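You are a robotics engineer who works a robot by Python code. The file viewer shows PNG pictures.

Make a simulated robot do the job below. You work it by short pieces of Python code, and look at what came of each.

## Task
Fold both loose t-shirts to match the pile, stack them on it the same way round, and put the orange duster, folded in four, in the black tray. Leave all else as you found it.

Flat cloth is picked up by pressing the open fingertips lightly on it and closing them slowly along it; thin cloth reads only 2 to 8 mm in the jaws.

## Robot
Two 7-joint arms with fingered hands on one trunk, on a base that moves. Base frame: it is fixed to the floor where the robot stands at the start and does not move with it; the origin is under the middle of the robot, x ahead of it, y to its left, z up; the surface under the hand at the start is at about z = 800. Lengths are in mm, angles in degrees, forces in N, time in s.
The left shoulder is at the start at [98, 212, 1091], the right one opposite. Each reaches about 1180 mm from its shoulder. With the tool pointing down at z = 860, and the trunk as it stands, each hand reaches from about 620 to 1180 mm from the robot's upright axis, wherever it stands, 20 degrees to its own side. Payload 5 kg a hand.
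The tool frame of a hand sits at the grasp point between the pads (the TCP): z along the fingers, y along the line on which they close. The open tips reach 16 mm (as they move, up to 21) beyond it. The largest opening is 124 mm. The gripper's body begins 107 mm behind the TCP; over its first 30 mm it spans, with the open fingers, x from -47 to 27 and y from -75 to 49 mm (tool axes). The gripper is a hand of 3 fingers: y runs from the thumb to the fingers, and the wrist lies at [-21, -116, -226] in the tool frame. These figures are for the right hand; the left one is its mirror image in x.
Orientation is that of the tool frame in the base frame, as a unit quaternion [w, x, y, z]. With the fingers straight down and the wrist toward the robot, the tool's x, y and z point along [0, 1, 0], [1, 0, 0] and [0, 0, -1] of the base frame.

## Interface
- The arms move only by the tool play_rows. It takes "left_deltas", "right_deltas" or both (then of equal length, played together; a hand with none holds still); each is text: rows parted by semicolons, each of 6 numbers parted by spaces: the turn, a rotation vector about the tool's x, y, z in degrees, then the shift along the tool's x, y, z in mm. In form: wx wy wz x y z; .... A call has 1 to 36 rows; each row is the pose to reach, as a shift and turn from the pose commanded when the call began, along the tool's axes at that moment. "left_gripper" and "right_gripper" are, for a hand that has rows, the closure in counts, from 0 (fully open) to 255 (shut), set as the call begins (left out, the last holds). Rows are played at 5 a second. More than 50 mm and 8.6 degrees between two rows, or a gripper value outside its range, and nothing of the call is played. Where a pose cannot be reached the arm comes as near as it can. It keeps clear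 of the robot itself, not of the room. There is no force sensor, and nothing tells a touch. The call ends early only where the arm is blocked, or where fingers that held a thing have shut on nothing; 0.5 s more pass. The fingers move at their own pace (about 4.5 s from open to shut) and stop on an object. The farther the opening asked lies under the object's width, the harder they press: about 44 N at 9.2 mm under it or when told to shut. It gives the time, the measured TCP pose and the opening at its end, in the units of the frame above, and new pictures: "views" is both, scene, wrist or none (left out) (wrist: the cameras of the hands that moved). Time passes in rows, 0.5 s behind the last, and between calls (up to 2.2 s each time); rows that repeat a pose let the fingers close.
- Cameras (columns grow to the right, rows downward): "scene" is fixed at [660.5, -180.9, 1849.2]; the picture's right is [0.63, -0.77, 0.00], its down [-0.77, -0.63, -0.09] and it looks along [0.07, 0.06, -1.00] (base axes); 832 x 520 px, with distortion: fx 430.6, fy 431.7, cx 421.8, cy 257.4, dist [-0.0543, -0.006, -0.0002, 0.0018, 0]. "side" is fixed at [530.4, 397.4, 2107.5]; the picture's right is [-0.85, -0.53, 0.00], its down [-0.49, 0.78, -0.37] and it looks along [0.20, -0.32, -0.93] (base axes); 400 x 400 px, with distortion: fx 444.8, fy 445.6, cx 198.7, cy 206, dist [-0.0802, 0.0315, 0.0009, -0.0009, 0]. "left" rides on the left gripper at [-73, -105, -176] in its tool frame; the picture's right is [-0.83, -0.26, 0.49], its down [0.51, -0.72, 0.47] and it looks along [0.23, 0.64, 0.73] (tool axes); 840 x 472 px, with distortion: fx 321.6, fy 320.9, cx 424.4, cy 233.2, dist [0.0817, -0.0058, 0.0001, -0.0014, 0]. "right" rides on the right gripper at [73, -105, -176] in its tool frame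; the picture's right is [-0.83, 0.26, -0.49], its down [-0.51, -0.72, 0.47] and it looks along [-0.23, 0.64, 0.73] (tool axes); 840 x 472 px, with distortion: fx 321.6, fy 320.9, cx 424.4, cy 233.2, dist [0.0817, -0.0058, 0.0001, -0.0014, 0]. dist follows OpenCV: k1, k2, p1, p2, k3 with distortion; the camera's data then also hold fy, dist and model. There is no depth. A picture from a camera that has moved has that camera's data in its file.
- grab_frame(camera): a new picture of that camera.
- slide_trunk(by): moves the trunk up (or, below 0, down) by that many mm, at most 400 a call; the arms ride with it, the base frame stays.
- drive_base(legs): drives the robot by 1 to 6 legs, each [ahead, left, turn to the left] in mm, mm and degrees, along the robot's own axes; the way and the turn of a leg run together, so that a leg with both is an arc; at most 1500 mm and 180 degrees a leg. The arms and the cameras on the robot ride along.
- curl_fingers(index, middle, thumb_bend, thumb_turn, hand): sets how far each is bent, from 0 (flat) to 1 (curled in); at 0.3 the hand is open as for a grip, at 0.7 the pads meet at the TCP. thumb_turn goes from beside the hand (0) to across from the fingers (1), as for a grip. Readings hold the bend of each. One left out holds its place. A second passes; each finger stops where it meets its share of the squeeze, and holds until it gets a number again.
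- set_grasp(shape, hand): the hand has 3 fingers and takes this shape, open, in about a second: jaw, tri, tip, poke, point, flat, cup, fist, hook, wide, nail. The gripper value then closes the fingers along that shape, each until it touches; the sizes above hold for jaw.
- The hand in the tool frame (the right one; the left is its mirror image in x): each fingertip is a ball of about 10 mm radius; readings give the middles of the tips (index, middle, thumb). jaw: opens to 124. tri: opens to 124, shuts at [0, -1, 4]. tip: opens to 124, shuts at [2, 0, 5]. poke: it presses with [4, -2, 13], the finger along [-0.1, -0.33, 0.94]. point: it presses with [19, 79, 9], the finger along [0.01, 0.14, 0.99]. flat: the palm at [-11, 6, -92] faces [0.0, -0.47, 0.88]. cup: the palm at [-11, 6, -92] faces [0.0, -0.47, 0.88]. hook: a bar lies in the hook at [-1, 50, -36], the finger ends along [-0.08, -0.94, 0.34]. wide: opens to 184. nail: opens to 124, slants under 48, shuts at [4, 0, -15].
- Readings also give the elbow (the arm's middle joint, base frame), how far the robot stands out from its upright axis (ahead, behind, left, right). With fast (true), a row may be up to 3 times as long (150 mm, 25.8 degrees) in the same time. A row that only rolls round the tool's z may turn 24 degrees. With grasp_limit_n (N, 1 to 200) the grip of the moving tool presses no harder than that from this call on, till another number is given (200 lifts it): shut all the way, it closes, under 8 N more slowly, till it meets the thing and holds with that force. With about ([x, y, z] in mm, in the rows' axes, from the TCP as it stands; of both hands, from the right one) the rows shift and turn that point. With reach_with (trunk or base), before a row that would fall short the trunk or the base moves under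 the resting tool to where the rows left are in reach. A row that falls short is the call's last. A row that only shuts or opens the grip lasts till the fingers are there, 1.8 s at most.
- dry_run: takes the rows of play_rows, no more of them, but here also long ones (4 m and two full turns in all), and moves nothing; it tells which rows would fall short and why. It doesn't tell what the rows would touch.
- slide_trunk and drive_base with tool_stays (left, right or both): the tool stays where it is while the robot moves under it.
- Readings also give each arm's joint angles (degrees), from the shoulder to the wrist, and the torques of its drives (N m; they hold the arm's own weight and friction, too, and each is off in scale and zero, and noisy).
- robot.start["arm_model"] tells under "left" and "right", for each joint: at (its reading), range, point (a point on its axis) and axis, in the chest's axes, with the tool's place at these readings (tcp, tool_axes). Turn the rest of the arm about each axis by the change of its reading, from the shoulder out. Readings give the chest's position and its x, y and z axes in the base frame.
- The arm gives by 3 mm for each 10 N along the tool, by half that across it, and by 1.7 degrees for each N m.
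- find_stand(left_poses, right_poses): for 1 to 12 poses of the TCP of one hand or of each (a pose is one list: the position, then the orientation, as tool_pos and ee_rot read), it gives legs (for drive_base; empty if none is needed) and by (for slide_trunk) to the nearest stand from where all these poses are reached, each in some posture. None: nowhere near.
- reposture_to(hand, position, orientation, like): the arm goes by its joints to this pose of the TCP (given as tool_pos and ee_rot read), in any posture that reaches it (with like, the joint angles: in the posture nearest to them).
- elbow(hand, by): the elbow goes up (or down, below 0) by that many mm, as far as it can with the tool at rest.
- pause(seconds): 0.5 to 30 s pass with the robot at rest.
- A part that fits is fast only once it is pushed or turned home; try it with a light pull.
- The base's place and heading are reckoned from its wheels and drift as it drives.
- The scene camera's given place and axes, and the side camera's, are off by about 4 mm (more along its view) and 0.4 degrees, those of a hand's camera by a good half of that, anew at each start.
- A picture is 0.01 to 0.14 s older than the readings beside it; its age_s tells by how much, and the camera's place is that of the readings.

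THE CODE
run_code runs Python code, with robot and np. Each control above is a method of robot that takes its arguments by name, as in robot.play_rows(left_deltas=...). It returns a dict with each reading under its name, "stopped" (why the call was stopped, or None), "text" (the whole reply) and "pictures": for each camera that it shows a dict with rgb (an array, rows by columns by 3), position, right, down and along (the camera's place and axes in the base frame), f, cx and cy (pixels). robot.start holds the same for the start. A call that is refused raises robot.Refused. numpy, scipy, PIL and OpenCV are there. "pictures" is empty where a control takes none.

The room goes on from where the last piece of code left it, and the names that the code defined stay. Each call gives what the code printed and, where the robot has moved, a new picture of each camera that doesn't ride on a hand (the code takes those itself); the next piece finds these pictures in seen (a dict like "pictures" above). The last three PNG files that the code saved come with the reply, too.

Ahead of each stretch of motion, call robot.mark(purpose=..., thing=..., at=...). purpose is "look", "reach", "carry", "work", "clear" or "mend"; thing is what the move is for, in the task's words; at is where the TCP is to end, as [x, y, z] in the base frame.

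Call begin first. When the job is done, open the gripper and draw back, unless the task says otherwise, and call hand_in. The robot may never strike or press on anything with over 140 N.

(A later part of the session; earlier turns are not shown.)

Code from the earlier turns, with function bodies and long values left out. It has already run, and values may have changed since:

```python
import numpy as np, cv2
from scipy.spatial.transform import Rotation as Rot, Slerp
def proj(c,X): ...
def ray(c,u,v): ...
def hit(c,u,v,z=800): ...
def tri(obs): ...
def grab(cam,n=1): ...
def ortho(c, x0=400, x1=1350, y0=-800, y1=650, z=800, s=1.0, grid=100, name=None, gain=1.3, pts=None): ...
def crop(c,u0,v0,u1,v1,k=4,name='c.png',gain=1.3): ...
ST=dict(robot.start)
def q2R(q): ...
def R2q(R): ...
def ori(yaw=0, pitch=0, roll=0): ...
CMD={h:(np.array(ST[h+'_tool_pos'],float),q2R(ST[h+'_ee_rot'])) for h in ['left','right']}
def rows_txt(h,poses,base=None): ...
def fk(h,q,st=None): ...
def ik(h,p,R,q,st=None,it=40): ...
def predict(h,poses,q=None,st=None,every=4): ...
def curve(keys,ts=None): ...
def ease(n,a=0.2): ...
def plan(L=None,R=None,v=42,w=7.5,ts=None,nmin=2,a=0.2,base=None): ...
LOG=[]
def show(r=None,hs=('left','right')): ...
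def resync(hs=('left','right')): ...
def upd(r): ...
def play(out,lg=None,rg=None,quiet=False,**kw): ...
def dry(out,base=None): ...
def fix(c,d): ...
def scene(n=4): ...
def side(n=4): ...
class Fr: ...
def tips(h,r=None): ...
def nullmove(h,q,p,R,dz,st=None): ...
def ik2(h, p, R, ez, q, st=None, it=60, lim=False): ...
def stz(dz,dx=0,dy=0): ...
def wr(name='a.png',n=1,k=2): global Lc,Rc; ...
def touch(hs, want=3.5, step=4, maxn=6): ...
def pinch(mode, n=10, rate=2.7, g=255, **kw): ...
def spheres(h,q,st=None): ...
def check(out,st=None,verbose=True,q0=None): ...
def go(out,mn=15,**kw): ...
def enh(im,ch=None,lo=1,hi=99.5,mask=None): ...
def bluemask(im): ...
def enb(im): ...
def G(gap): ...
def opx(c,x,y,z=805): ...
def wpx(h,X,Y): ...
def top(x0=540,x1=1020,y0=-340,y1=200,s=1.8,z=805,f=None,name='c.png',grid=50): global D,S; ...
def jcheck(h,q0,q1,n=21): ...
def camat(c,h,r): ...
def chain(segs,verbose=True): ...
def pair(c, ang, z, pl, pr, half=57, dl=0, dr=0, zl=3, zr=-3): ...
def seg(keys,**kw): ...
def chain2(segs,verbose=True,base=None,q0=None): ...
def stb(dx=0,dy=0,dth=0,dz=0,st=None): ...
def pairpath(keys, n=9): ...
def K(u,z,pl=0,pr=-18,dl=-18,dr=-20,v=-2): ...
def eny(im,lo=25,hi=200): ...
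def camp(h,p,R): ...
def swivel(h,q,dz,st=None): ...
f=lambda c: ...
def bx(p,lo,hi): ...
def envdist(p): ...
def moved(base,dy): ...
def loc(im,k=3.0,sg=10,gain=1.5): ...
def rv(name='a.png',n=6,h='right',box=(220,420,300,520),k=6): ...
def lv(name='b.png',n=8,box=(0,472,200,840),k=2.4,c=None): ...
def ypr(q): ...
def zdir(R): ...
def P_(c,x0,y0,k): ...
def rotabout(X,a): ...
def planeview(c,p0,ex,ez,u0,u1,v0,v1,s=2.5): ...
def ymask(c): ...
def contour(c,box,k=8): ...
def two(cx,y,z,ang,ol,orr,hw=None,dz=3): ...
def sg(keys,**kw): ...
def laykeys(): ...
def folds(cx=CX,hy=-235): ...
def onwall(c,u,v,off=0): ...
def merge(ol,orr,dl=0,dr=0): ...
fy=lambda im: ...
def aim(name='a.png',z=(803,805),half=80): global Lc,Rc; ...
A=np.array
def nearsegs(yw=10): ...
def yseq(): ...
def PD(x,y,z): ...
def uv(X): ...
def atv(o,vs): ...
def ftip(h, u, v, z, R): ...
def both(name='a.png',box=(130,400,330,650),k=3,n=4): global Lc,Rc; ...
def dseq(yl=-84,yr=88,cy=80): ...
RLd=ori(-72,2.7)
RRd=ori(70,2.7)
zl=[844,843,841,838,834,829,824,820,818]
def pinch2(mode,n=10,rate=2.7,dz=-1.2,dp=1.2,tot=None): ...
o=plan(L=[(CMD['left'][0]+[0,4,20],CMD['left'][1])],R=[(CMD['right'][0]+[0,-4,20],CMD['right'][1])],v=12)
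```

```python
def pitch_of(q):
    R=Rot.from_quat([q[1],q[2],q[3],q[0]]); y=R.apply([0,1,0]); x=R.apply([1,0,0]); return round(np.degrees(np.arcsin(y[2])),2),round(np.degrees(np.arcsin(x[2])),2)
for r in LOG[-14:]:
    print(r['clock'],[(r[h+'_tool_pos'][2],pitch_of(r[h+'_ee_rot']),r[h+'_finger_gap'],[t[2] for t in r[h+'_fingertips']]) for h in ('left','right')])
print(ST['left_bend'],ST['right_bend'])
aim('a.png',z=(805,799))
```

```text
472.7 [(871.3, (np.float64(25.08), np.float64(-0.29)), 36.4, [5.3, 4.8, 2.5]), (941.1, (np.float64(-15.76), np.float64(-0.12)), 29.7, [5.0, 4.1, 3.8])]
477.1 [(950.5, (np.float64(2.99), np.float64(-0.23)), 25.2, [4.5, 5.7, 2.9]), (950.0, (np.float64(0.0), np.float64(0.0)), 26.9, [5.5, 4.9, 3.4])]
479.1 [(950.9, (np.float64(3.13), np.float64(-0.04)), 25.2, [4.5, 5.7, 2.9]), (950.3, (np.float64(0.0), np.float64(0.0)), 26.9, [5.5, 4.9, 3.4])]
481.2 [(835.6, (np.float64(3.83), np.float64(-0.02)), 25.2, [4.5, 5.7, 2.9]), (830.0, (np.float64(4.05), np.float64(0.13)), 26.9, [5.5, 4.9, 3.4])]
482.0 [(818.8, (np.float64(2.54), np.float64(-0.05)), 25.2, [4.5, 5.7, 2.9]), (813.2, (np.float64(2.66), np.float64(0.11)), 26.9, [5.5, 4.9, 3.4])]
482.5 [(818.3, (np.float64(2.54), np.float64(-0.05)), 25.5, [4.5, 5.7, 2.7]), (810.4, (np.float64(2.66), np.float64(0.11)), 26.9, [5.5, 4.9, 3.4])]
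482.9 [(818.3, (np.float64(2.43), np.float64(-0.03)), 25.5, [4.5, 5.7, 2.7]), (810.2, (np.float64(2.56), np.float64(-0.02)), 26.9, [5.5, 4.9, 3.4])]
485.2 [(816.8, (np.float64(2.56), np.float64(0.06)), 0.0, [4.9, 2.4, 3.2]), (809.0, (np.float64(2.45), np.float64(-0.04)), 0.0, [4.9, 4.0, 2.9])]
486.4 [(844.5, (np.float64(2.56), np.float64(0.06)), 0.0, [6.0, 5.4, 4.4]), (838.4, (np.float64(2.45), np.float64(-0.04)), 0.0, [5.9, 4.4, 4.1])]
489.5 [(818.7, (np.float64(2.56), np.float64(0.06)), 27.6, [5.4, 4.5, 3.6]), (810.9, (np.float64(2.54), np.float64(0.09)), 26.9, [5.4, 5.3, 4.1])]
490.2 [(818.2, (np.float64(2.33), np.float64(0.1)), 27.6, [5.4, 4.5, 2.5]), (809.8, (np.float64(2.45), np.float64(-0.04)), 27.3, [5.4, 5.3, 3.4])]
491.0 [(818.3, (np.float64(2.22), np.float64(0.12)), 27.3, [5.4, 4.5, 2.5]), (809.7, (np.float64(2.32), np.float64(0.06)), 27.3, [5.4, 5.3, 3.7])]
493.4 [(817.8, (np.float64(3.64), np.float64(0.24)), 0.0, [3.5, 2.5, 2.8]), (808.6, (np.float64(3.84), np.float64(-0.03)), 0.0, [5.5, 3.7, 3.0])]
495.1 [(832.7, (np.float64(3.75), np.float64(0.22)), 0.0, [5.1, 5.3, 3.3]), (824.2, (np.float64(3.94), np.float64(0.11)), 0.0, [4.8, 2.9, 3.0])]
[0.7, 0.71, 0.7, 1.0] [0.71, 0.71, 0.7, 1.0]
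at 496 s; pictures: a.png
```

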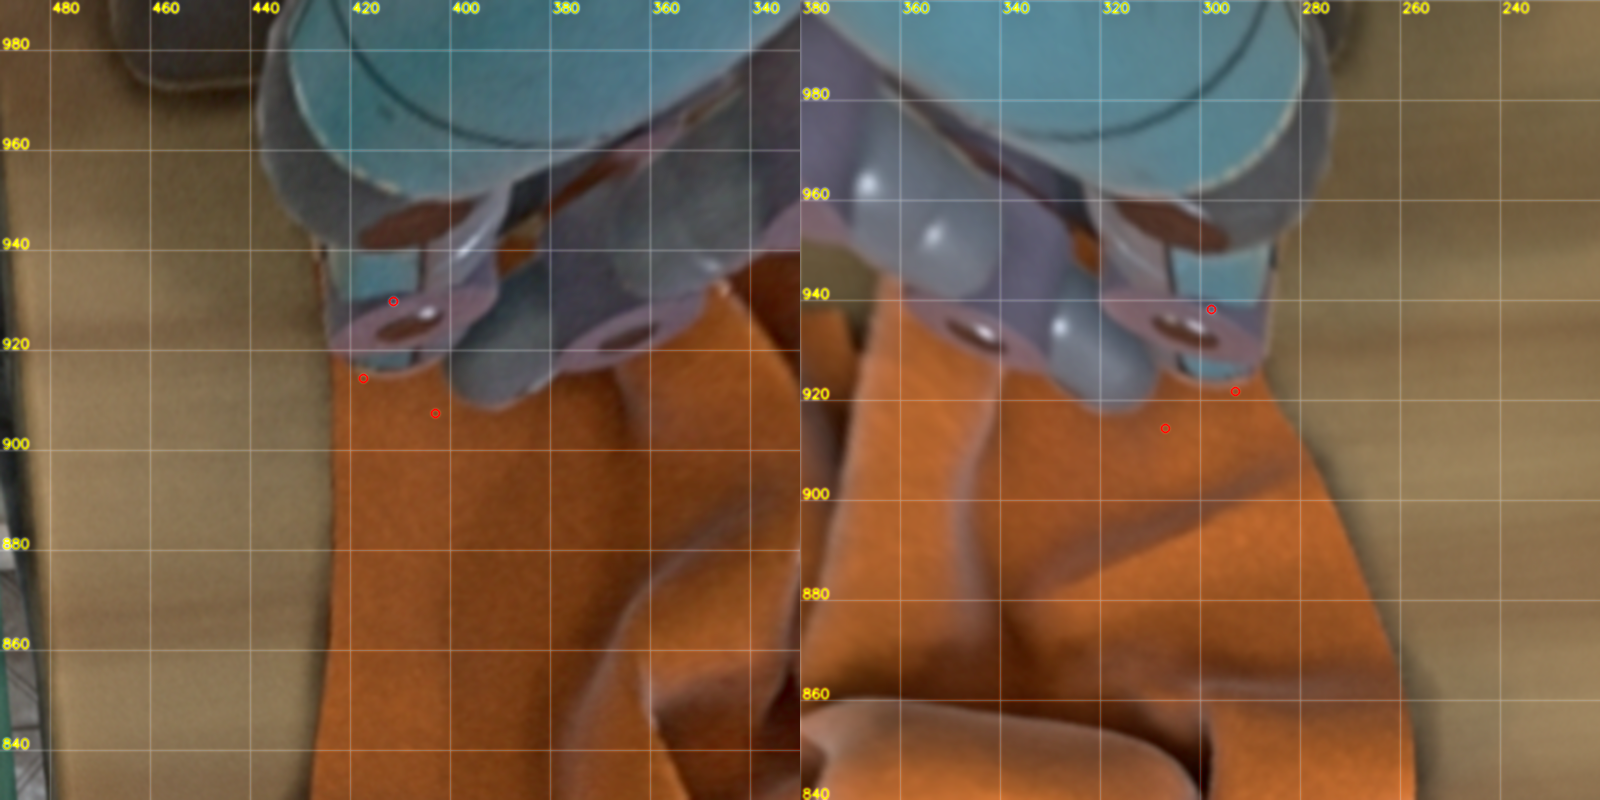

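```python
RLd=ori(-72,0); RRd=ori(70,0)
o=plan(L=[(A([905,432,846.]),ori(-72,2)),(A([895,452,850.]),RLd)],R=[(A([916,298,829.]),ori(70,2)),(A([912,303,826.]),RRd)],v=8,nmin=7); go(o,lg=G(26),rg=G(26))
aim('a.png',z=(805,799)); both('a8.png',box=(100,420,300,680),k=2.5)
```

```text
clear: [('right wrist-towelG', (47, 0)), ('Lpalm-Rpalm', (65, 0)), ('left palm-ltable', (66, 0)), ('right palm-towelG', (71, 1)), ('left palm-towelG', (82, 0))]
  end left [104.  50. -89.  68. 119. -57. -63.] elb [ 466.  698. 1167.]
  end right [103.   5. -89.  52. 100. -49. -36.] elb [ 553.  -87. 1126.]
t 497.7 rows 8
left pos [894.7 451.3 849.9] err [-0.3 -0.7 -0.1] rerr [-0.2 -0.   0.2] gap 25.5 elb [ 465.  698. 1163.]
   tips [[-9.5, 22.2, 4.3], [15.3, 21.4, 5.1], [-0.8, -24.4, 3.5]] z [845.7 844.9 846.3] q [103.  50. -88.  68. 118. -58. -63.] tq [39.74, 10.1, 17.4, 4.31, 0.82, 0.46, 0.21]
right pos [911.7 302.6 826.2] err [-0.3 -0.4  0.2] rerr [ 0.   0.2 -0.1] gap 27.6 elb [ 552.  -88. 1124.]
   tips [[8.8, 23.1, 4.8], [-16.0, 22.3, 4.9], [-0.3, -25.0, 2.9]] z [821.4 821.2 823.3] q [102.   5. -88.  52. 100. -50. -36.] tq [52.33, -4.42, 12.31, 0.83, 1.03, 0.67, 0.1]
at 498 s; pictures: scene, side, a.png, a8.png
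```

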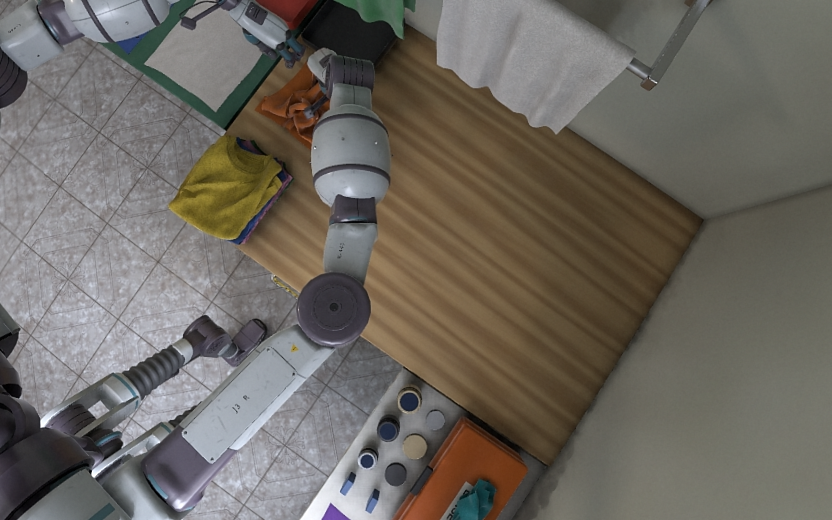

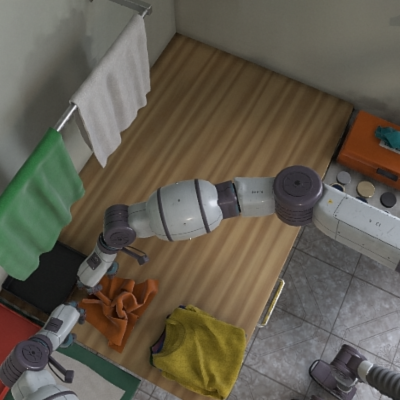

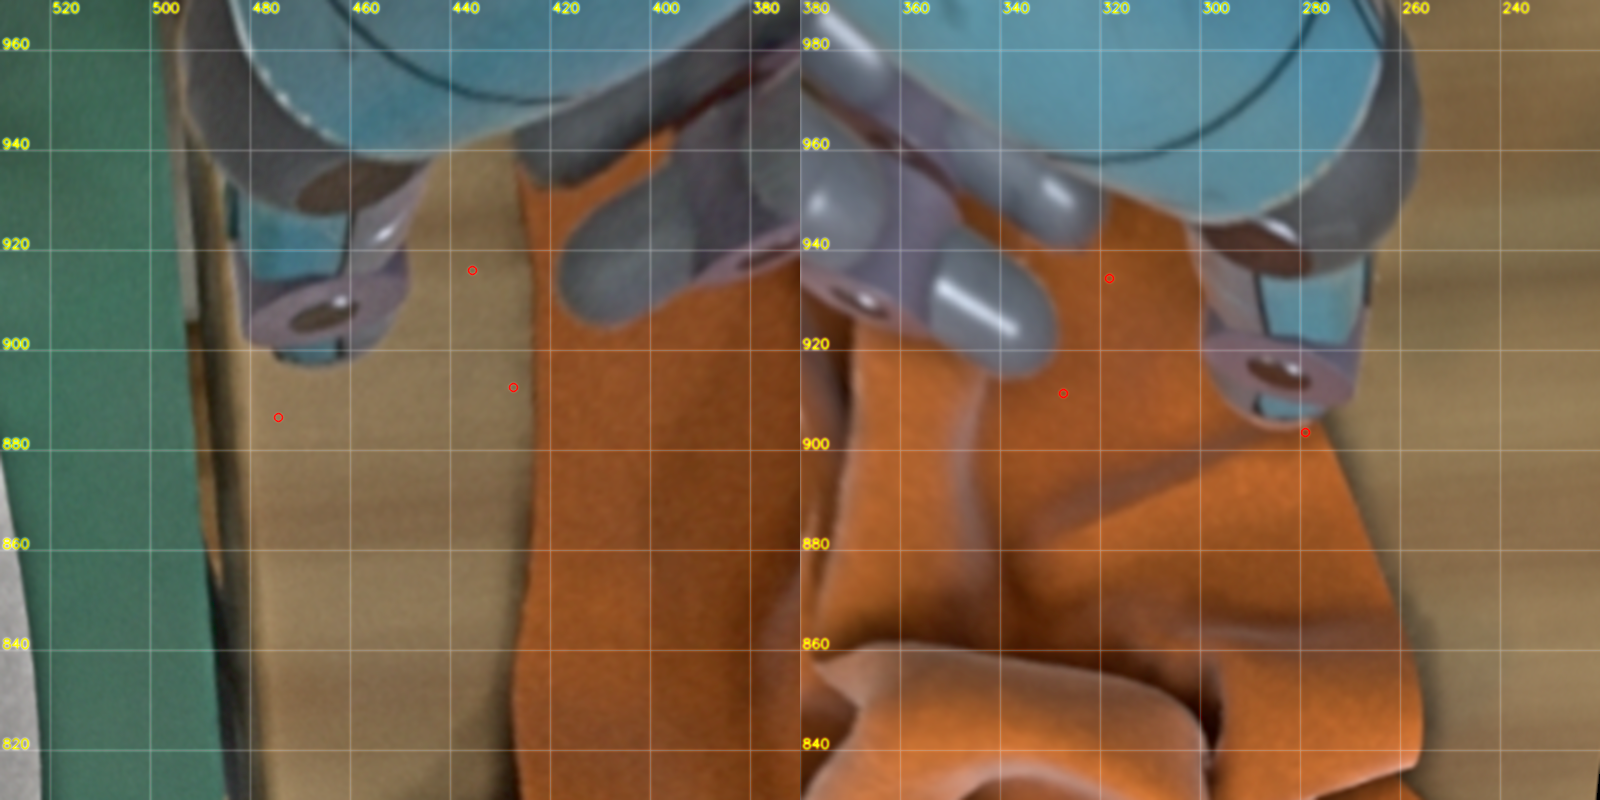

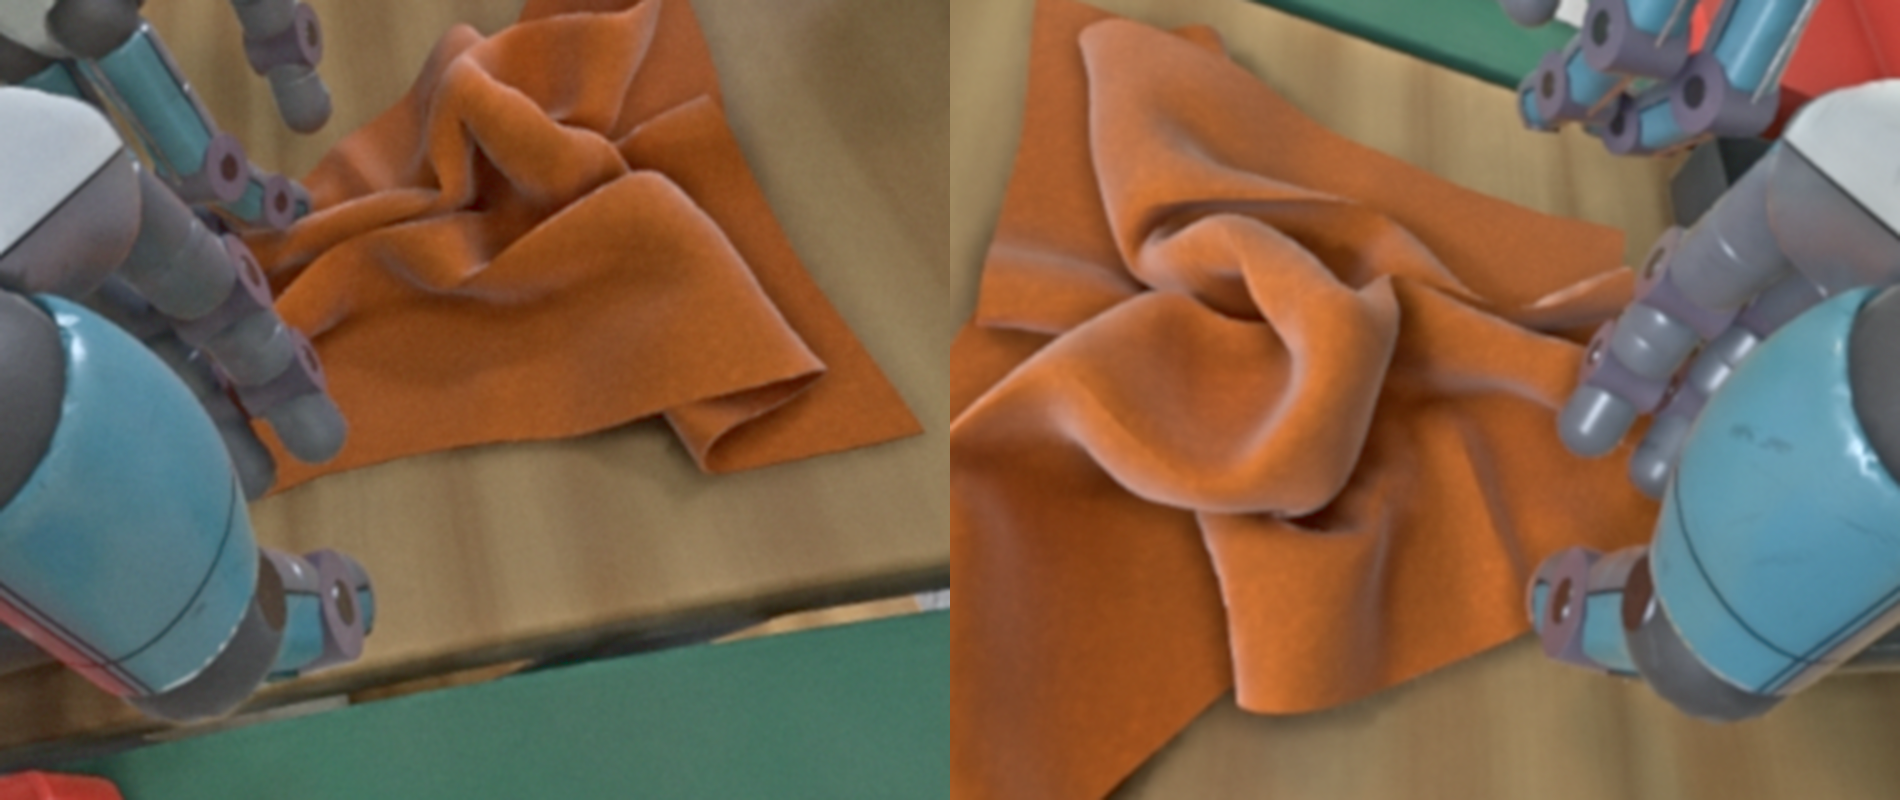

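```python
def rep(h):
    print(h,'z',ST[h+'_tool_pos'][2],'lag',round(ST[h+'_tool_pos'][2]-CMD[h][0][2],1),'pitch',pitch_of(ST[h+'_ee_rot']),'cmd',round(np.degrees(np.arcsin(CMD[h][1].apply([0,1,0])[2])),2),'tips',ST[h+'_fingertips'],ST[h+'_bend'])
RRd=ori(70,0.3)
go({'right':[(A([918,309,819.]),RRd),(A([922,312,812.]),RRd),(A([922,312,806.]),RRd)]},quiet=True); rep('right')
touch(['right'],want=4.5); rep('right')
```

```text
clear: [('right wrist-towelG', (43, 1)), ('right palm-towelG', (73, 0)), ('right palm-table', (74, 2)), ('Lpalm-Rpalm', (81, 1)), ('right wrist-towelW', (99, 1))]
  end right [101.   2. -88.  46. 100. -49. -39.] elb [ 551.  -62. 1113.]
right z 808.8 lag 2.8 pitch (np.float64(0.19), np.float64(0.27)) cmd 0.3 tips [[8.8, 23.1, 4.8], [-16.0, 22.3, 4.9], [-0.3, -25.0, 2.9]] [0.62, 0.62, 0.61, 1.0]
{'right': (809.2, np.float64(4.9))}
right z 809.2 lag 4.9 pitch (np.float64(0.13), np.float64(-0.09)) cmd 0.3 tips [[8.8, 23.1, 4.8], [-16.0, 22.3, 4.9], [0.0, -24.2, 3.7]] [0.62, 0.62, 0.62, 1.0]
at 499 s; pictures: scene, side
```

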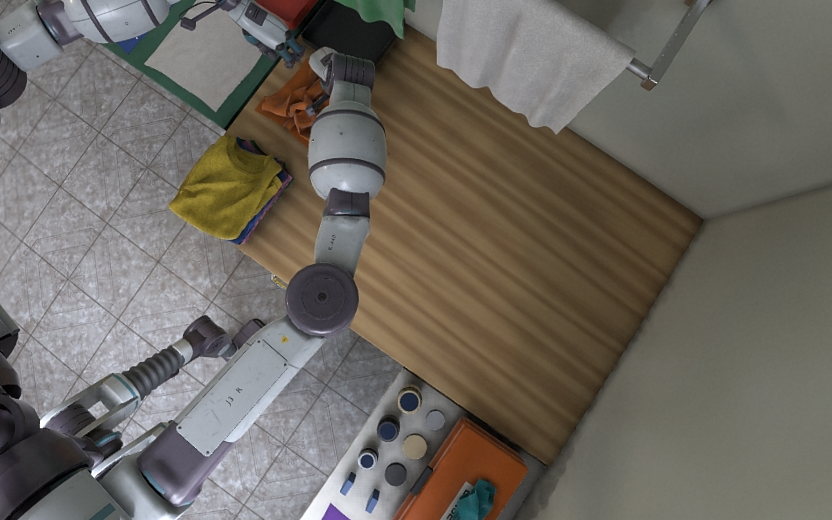

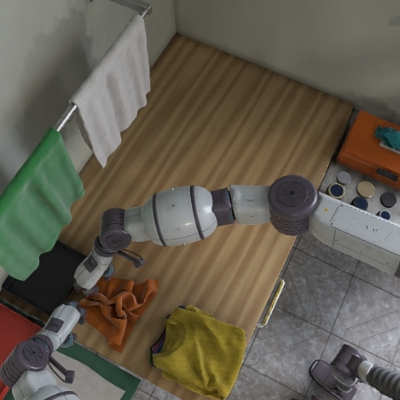

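```python
go({'right':[(CMD['right'][0],ori(70,-0.9))]},quiet=True); rep('right')
c=rv('a9.png',8,box=(220,400,300,500),k=7)
```

```text
clear: [('right wrist-towelG', (43, 0)), ('right palm-table', (73, 0)), ('right palm-towelG', (77, 0)), ('Lpalm-Rpalm', (81, 0)), ('right jlim2', (98, 0))]
  end right [102.   1. -89.  45. 101. -50. -40.] elb [ 551.  -55. 1117.]
right z 808.9 lag 4.6 pitch (np.float64(-0.79), np.float64(-0.14)) cmd -0.9 tips [[9.0, 21.2, 4.5], [-16.0, 22.3, 4.9], [0.0, -24.2, 3.7]] [0.62, 0.62, 0.62, 1.0]
at 500 s; pictures: scene, side, a9.png
```

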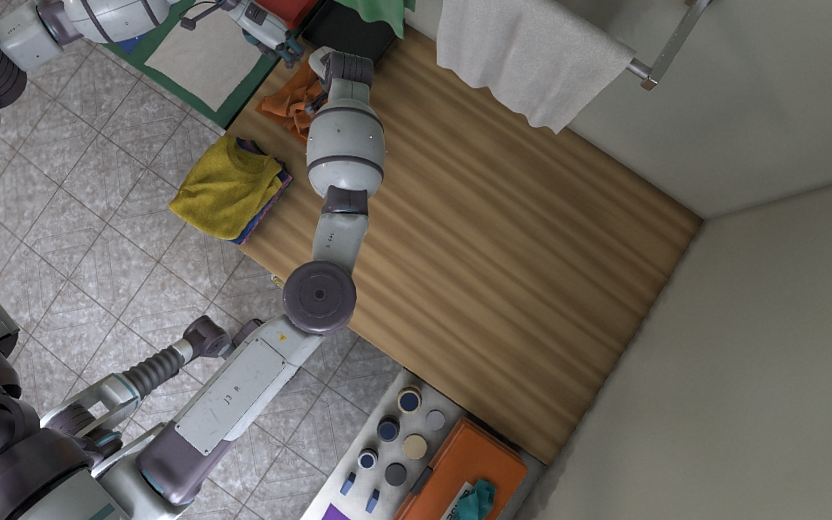

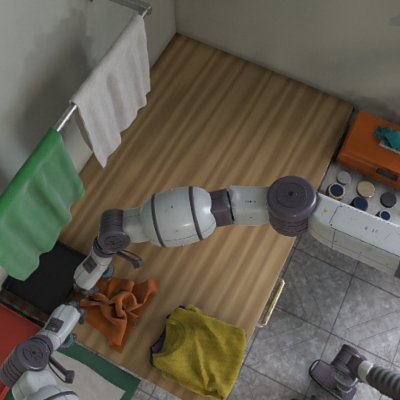

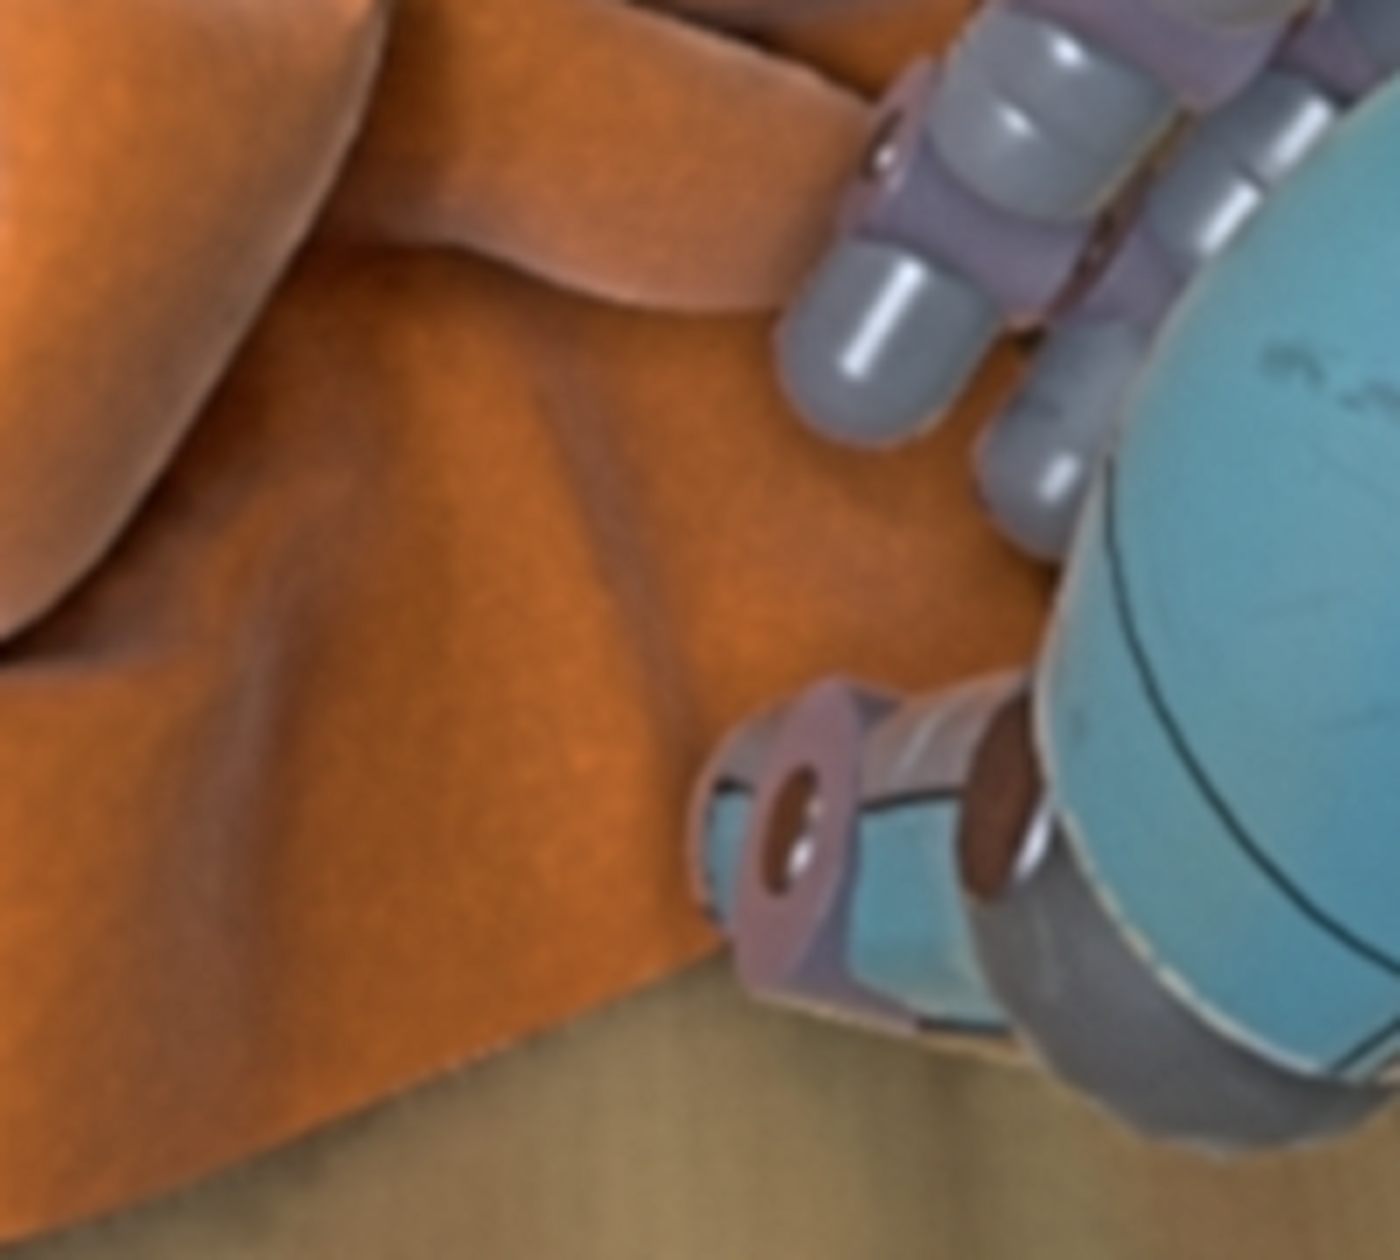

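```python
p=CMD['right'][0]
play({'right':[(p+[0,0,-.1*i],ori(70,-0.6)) for i in range(1,4)]},rg=G(13),quiet=True); rep('right')
c=rv('a10.png',8,box=(220,400,300,500),k=7)
```

```text
right z 806.3 lag 2.3 pitch (np.float64(-0.45), np.float64(-0.08)) cmd -0.6 tips [[7.9, 11.0, 2.0], [-15.9, 7.2, 0.6], [0.8, -6.2, -0.9]] [0.71, 0.71, 0.65, 1.0]
at 502 s; pictures: scene, side, a10.png
```

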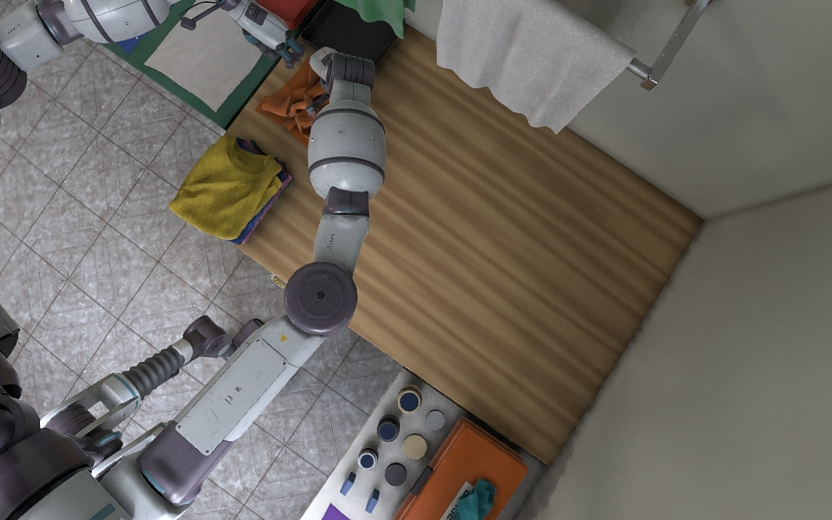

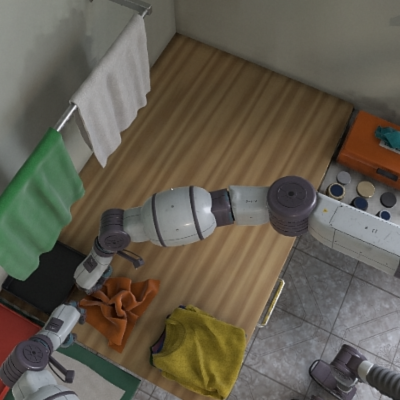

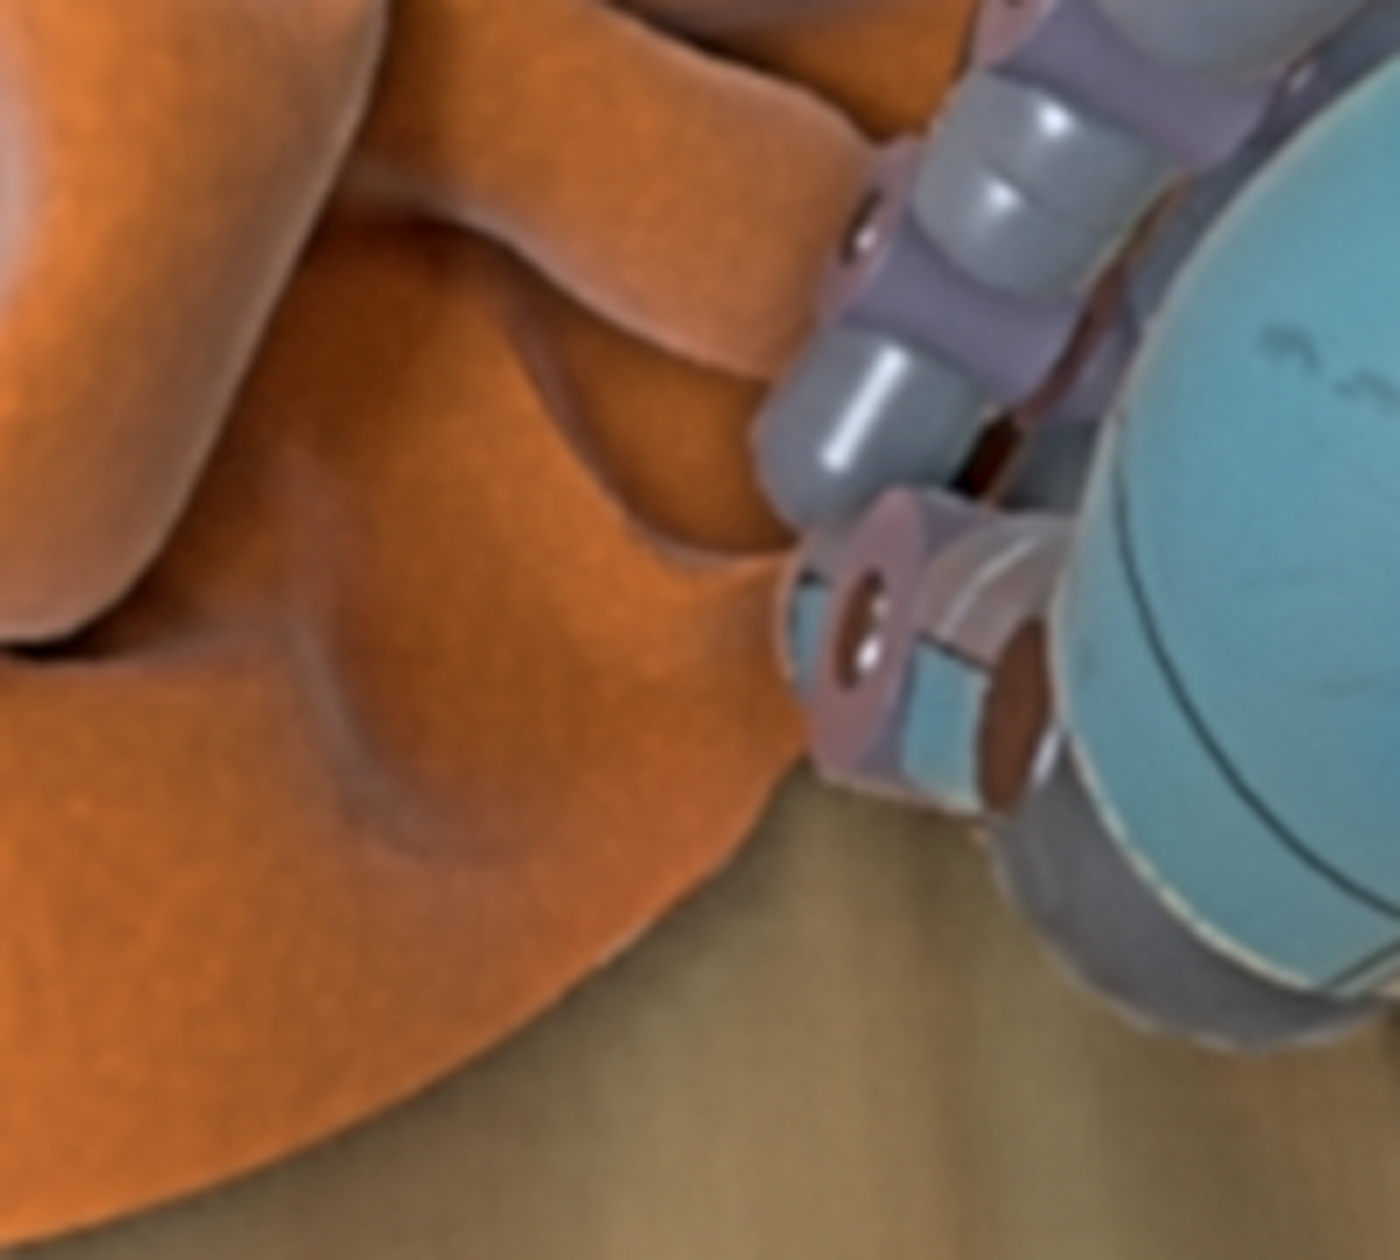

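```python
p=CMD['right'][0]; R_=CMD['right'][1]
play({'right':[(p+[0,0,z],R_) for z in (0.5,1,1.5,2)]},rg=255,quiet=True); rep('right')
o=plan(R=[(A([920,305,825.]),ori(70,0)),(A([915,275,845.]),ori(70,0))],v=14); go(o,quiet=True); rep('right')
both('a11.png',box=(100,420,300,680),k=2.5)
```

```text
right z 807.6 lag 1.6 pitch (np.float64(-0.54), np.float64(-0.21)) cmd -0.6 tips [[10.5, 7.2, 3.8], [-13.1, 3.6, 3.0], [0.8, -1.8, 0.2]] [0.71, 0.72, 0.71, 1.0]
clear: [('right wrist-towelG', (42, 0)), ('right palm-towelG', (62, 4)), ('right palm-table', (80, 0)), ('Lpalm-Rpalm', (81, 0)), ('right wrist-towelW', (82, 5))]
  end right [104.   8. -89.  55. 101. -50. -36.] elb [ 552. -113. 1137.]
STOPPED stopped in row 6 (right hand): the held thing left the tool; the commanded pose is now the measured one
clock: 504.7
left_tool_pos: [894.7, 451.8, 849.6]
left_ee_rot: [0.002, 0.988, 0.155, 0.0]
left_finger_gap: 25.5
left_shape: jaw
left_bend: [0.62, 0.62, 0.62, 1.0]
left_fingertips: [[-9.5, 22.2, 4.3], [15.3, 21.4, 5.1], [-0.8, -24.4, 3.5]]
left_joint angles: [102.9, 50.3, -87.5, 68.1, 118.0, -57.8, -62.8]
left_joint torques: [40.27, 9.55, 17.2, 4.47, 1.06, 0.26, 0.13]
left_elbow: [464.9, 698.0, 1162.8]
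right_tool_pos: [915.3, 281.3, 843.1]
right_ee_rot: [0.001, 0.174, 0.985, -0.002]
right_finger_gap: 0.0
right_shape: jaw
right_bend: [0.71, 0.72, 0.72, 1.0]
right_fingertips: [[12.0, 6.5, 3.2], [-15.9, 0.8, 2.1], [0.0, -0.6, -0.1]]
right_joint angles: [104.3, 7.7, -89.4, 54.2, 101.0, -50.0, -35.7]
right_joint torques: [53.07, -3.26, 11.98, -0.08, 0.84, 0.72, 0.18]
right_elbow: [553.0, -106.9, 1138.0]
right joints allow a turn about the tool's z of: [150.0, -30.0]
trunk travel left (down, up): [-436.0, 127.0]
robot x, y, heading: [30.4, 169.6, -4.0]
stands out: [930.0, 260.0, 640.0, 320.0]
chest position: [86.2, 166.0, 1251.1]
chest axes: [[0.8892, -0.0615, -0.4534], [0.0689, 0.9976, -0.0003], [0.4524, -0.031, 0.8913]]
stopped in row 6 (right hand): the held thing left the tool; the commanded pose is now the measured one
left pos [894.7 451.8 849.6] err [-0.3 -0.2 -0.4] rerr [-0.2 -0.   0.2] gap 25.5 elb [ 465.  698. 1163.]
   tips [[-9.5, 22.2, 4.3], [15.3, 21.4, 5.1], [-0.8, -24.4, 3.5]] z [845.4 844.6 846. ] q [103.  50. -88.  68. 118. -58. -63.] tq [40.27, 9.55, 17.2, 4.47, 1.06, 0.26, 0.13]
right pos [915.3 281.3 843.1] err [ 0.3  6.3 -1.9] rerr [ 0.2 -0.2  0. ] gap 0.0 elb [ 553. -107. 1138.]
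   tips [[12.0, 6.5, 3.2], [-15.9, 0.8, 2.1], [0.0, -0.6, -0.1]] z [839.8 841.  843.2] q [104.   8. -89.  54. 101. -50. -36.] tq [53.07, -3.26, 11.98, -0.08, 0.84, 0.72, 0.18]
Traceback (most recent call last):
  File "code198", line 3, in <module>
    o=plan(R=[(A([920,305,825.]),ori(70,0)),(A([915,275,845.]),ori(70,0))],v=14); go(o,quiet=True); rep('right')
                                                                                  ~~^^^^^^^^^^^^^^
  File "code19", line 41, in go
    return play(out,**kw)
  File "code6", line 74, in play
    print('STOPPED',r['stopped']); print(r['text']); show(); resync(out.keys()); raise RuntimeError('stopped')
                                                                                 ^^^^^^^^^^^^^^^^^^^^^^^^^^^^^
RuntimeError: stopped
at 505 s; pictures: scene, side
```

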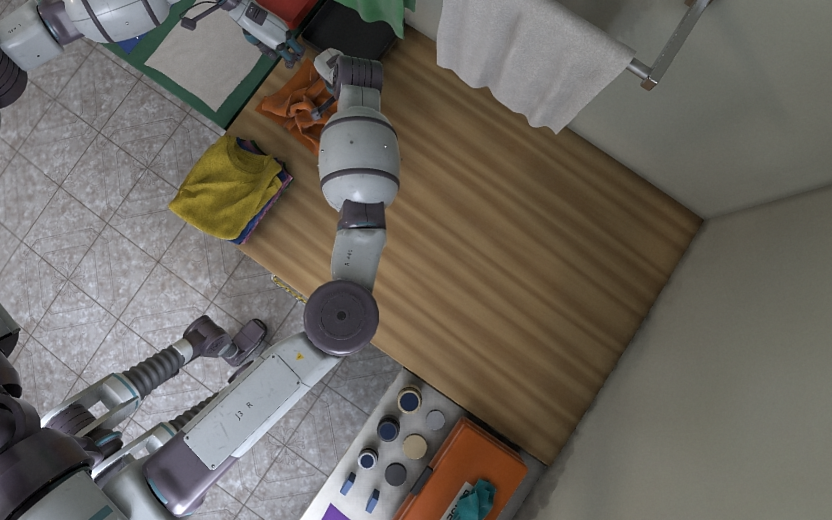

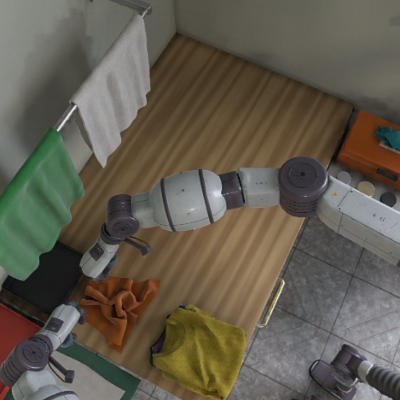

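```python
both('a11.png',box=(100,420,300,680),k=2.5); aim('a.png',z=(805,799))
```

```text
at 505 s; pictures: a11.png, a.png
```

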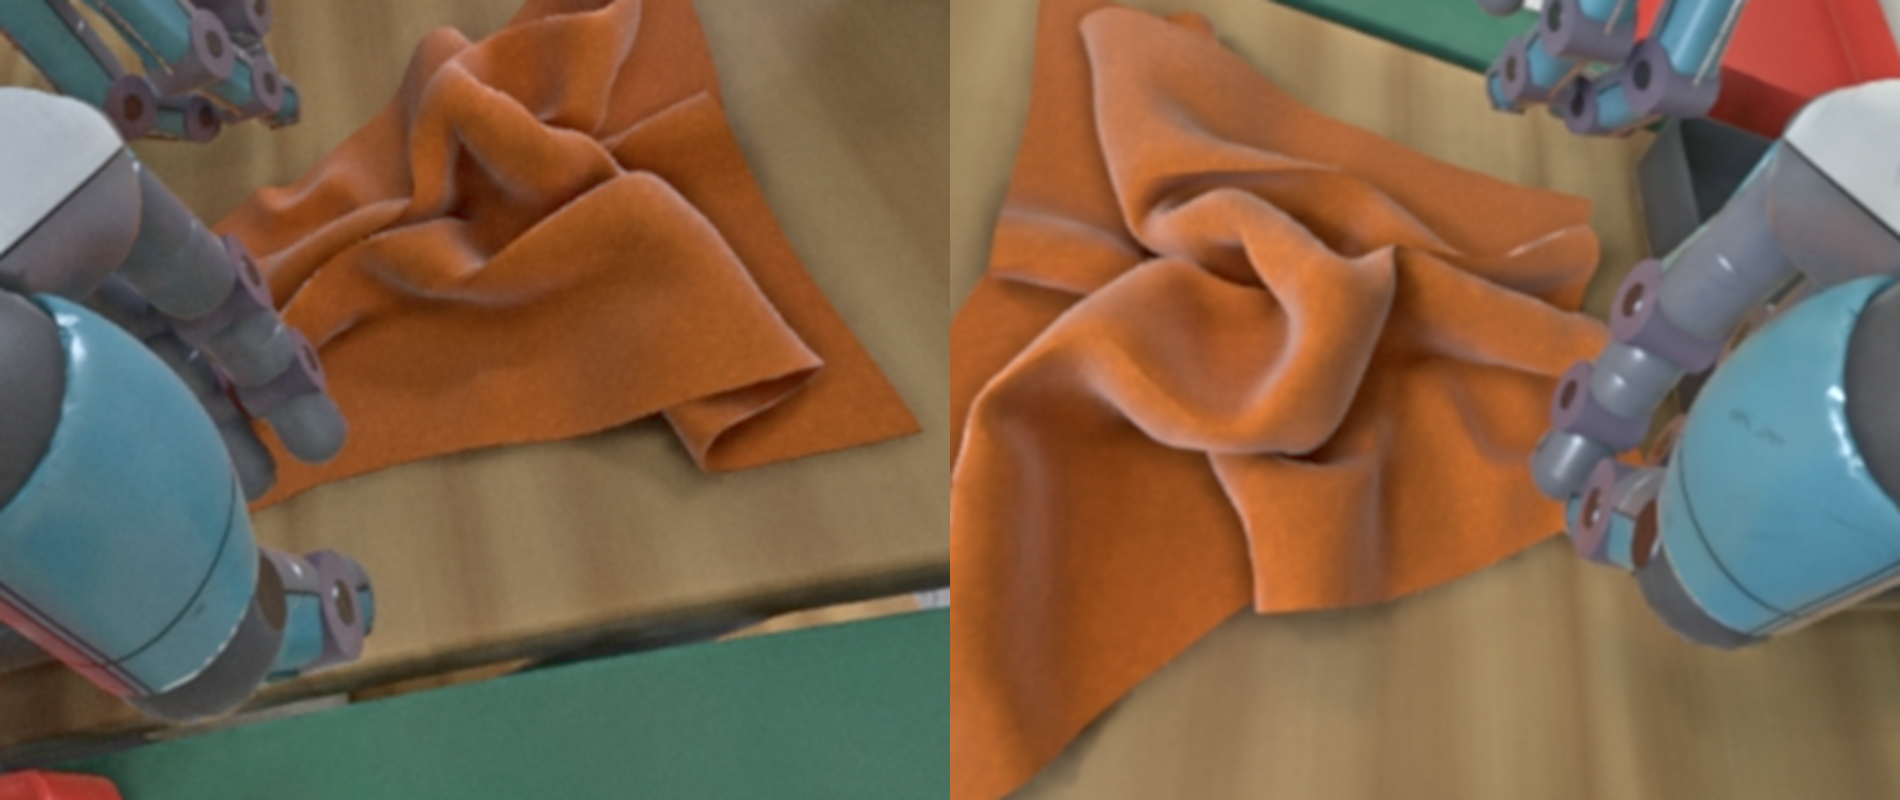

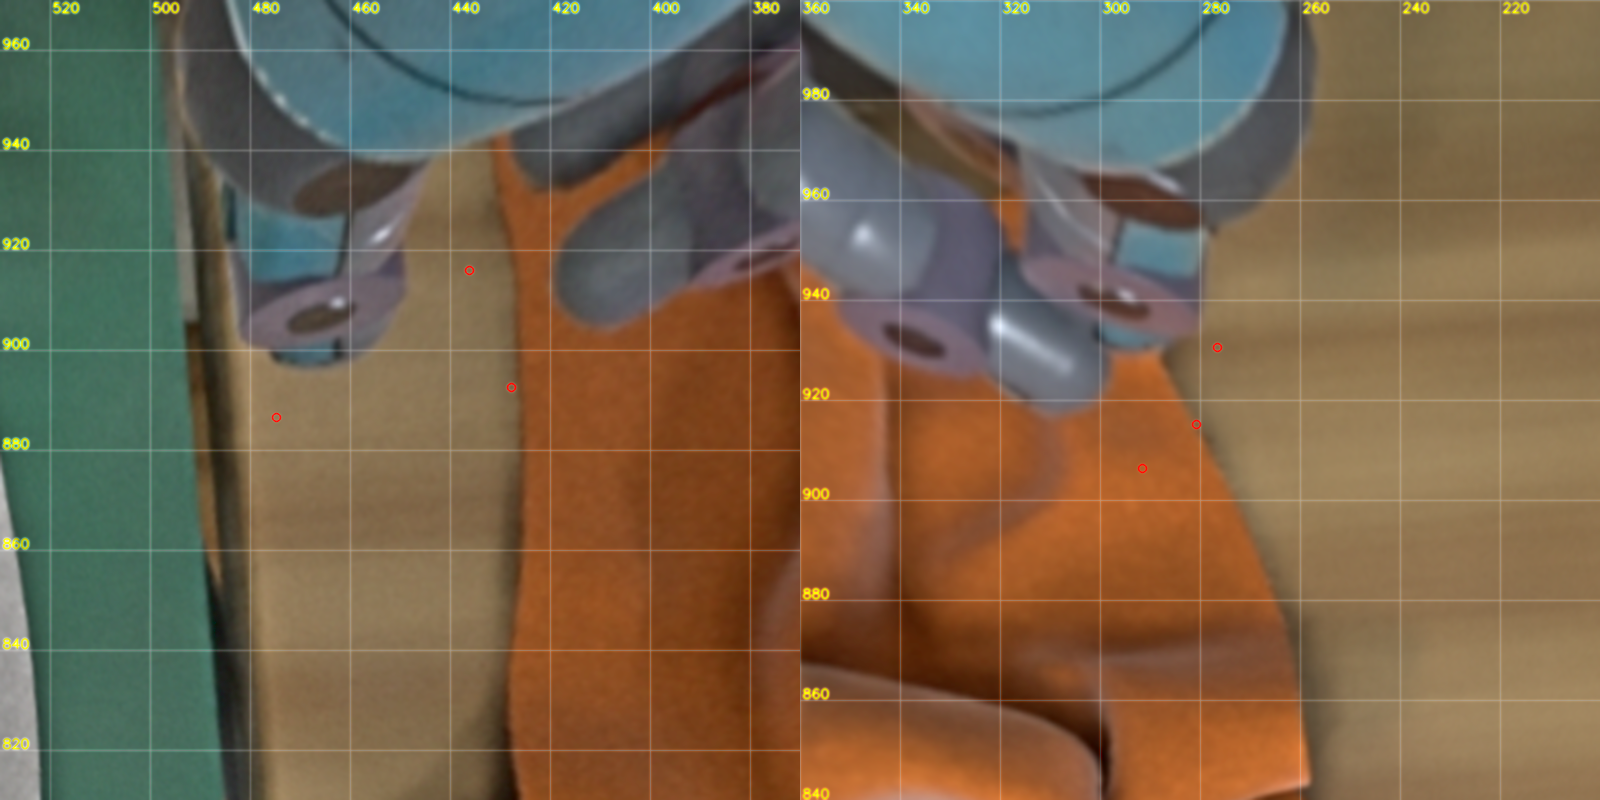

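```python
RRd=ori(27,-0.3)
o=plan(R=[(A([908,290,848.]),ori(45,0)),(A([904,300,832.]),RRd)],v=10,w=5,nmin=10); go(o,rg=G(54))
aim('a.png',z=(805,801))
```

```text
clear: [('right wrist-towelG', (52, 0)), ('right palm-towelG', (65, 0)), ('Lpalm-Rpalm', (85, 10)), ('right wrist-towelW', (90, 0)), ('right palm-table', (100, 10))]
  end right [ 111.    8. -105.   70.   63.  -44.   46.] elb [ 561. -114. 1186.]
t 507.3 rows 11
right pos [904.  300.  831.6] err [ 0.   0.  -0.4] rerr [ 0.   0.3 -0.1] gap 53.5 elb [ 560. -116. 1180.]
   tips [[8.8, 37.6, 5.1], [-15.8, 36.6, 4.2], [0.0, -37.2, 3.9]] z [826.3 827.1 827.9] q [ 111.    8. -104.   70.   63.  -44.   46.] tq [51.04, -3.03, 14.39, -2.63, -0.36, 0.74, 0.12]
at 507 s; pictures: scene, side, a.png
```

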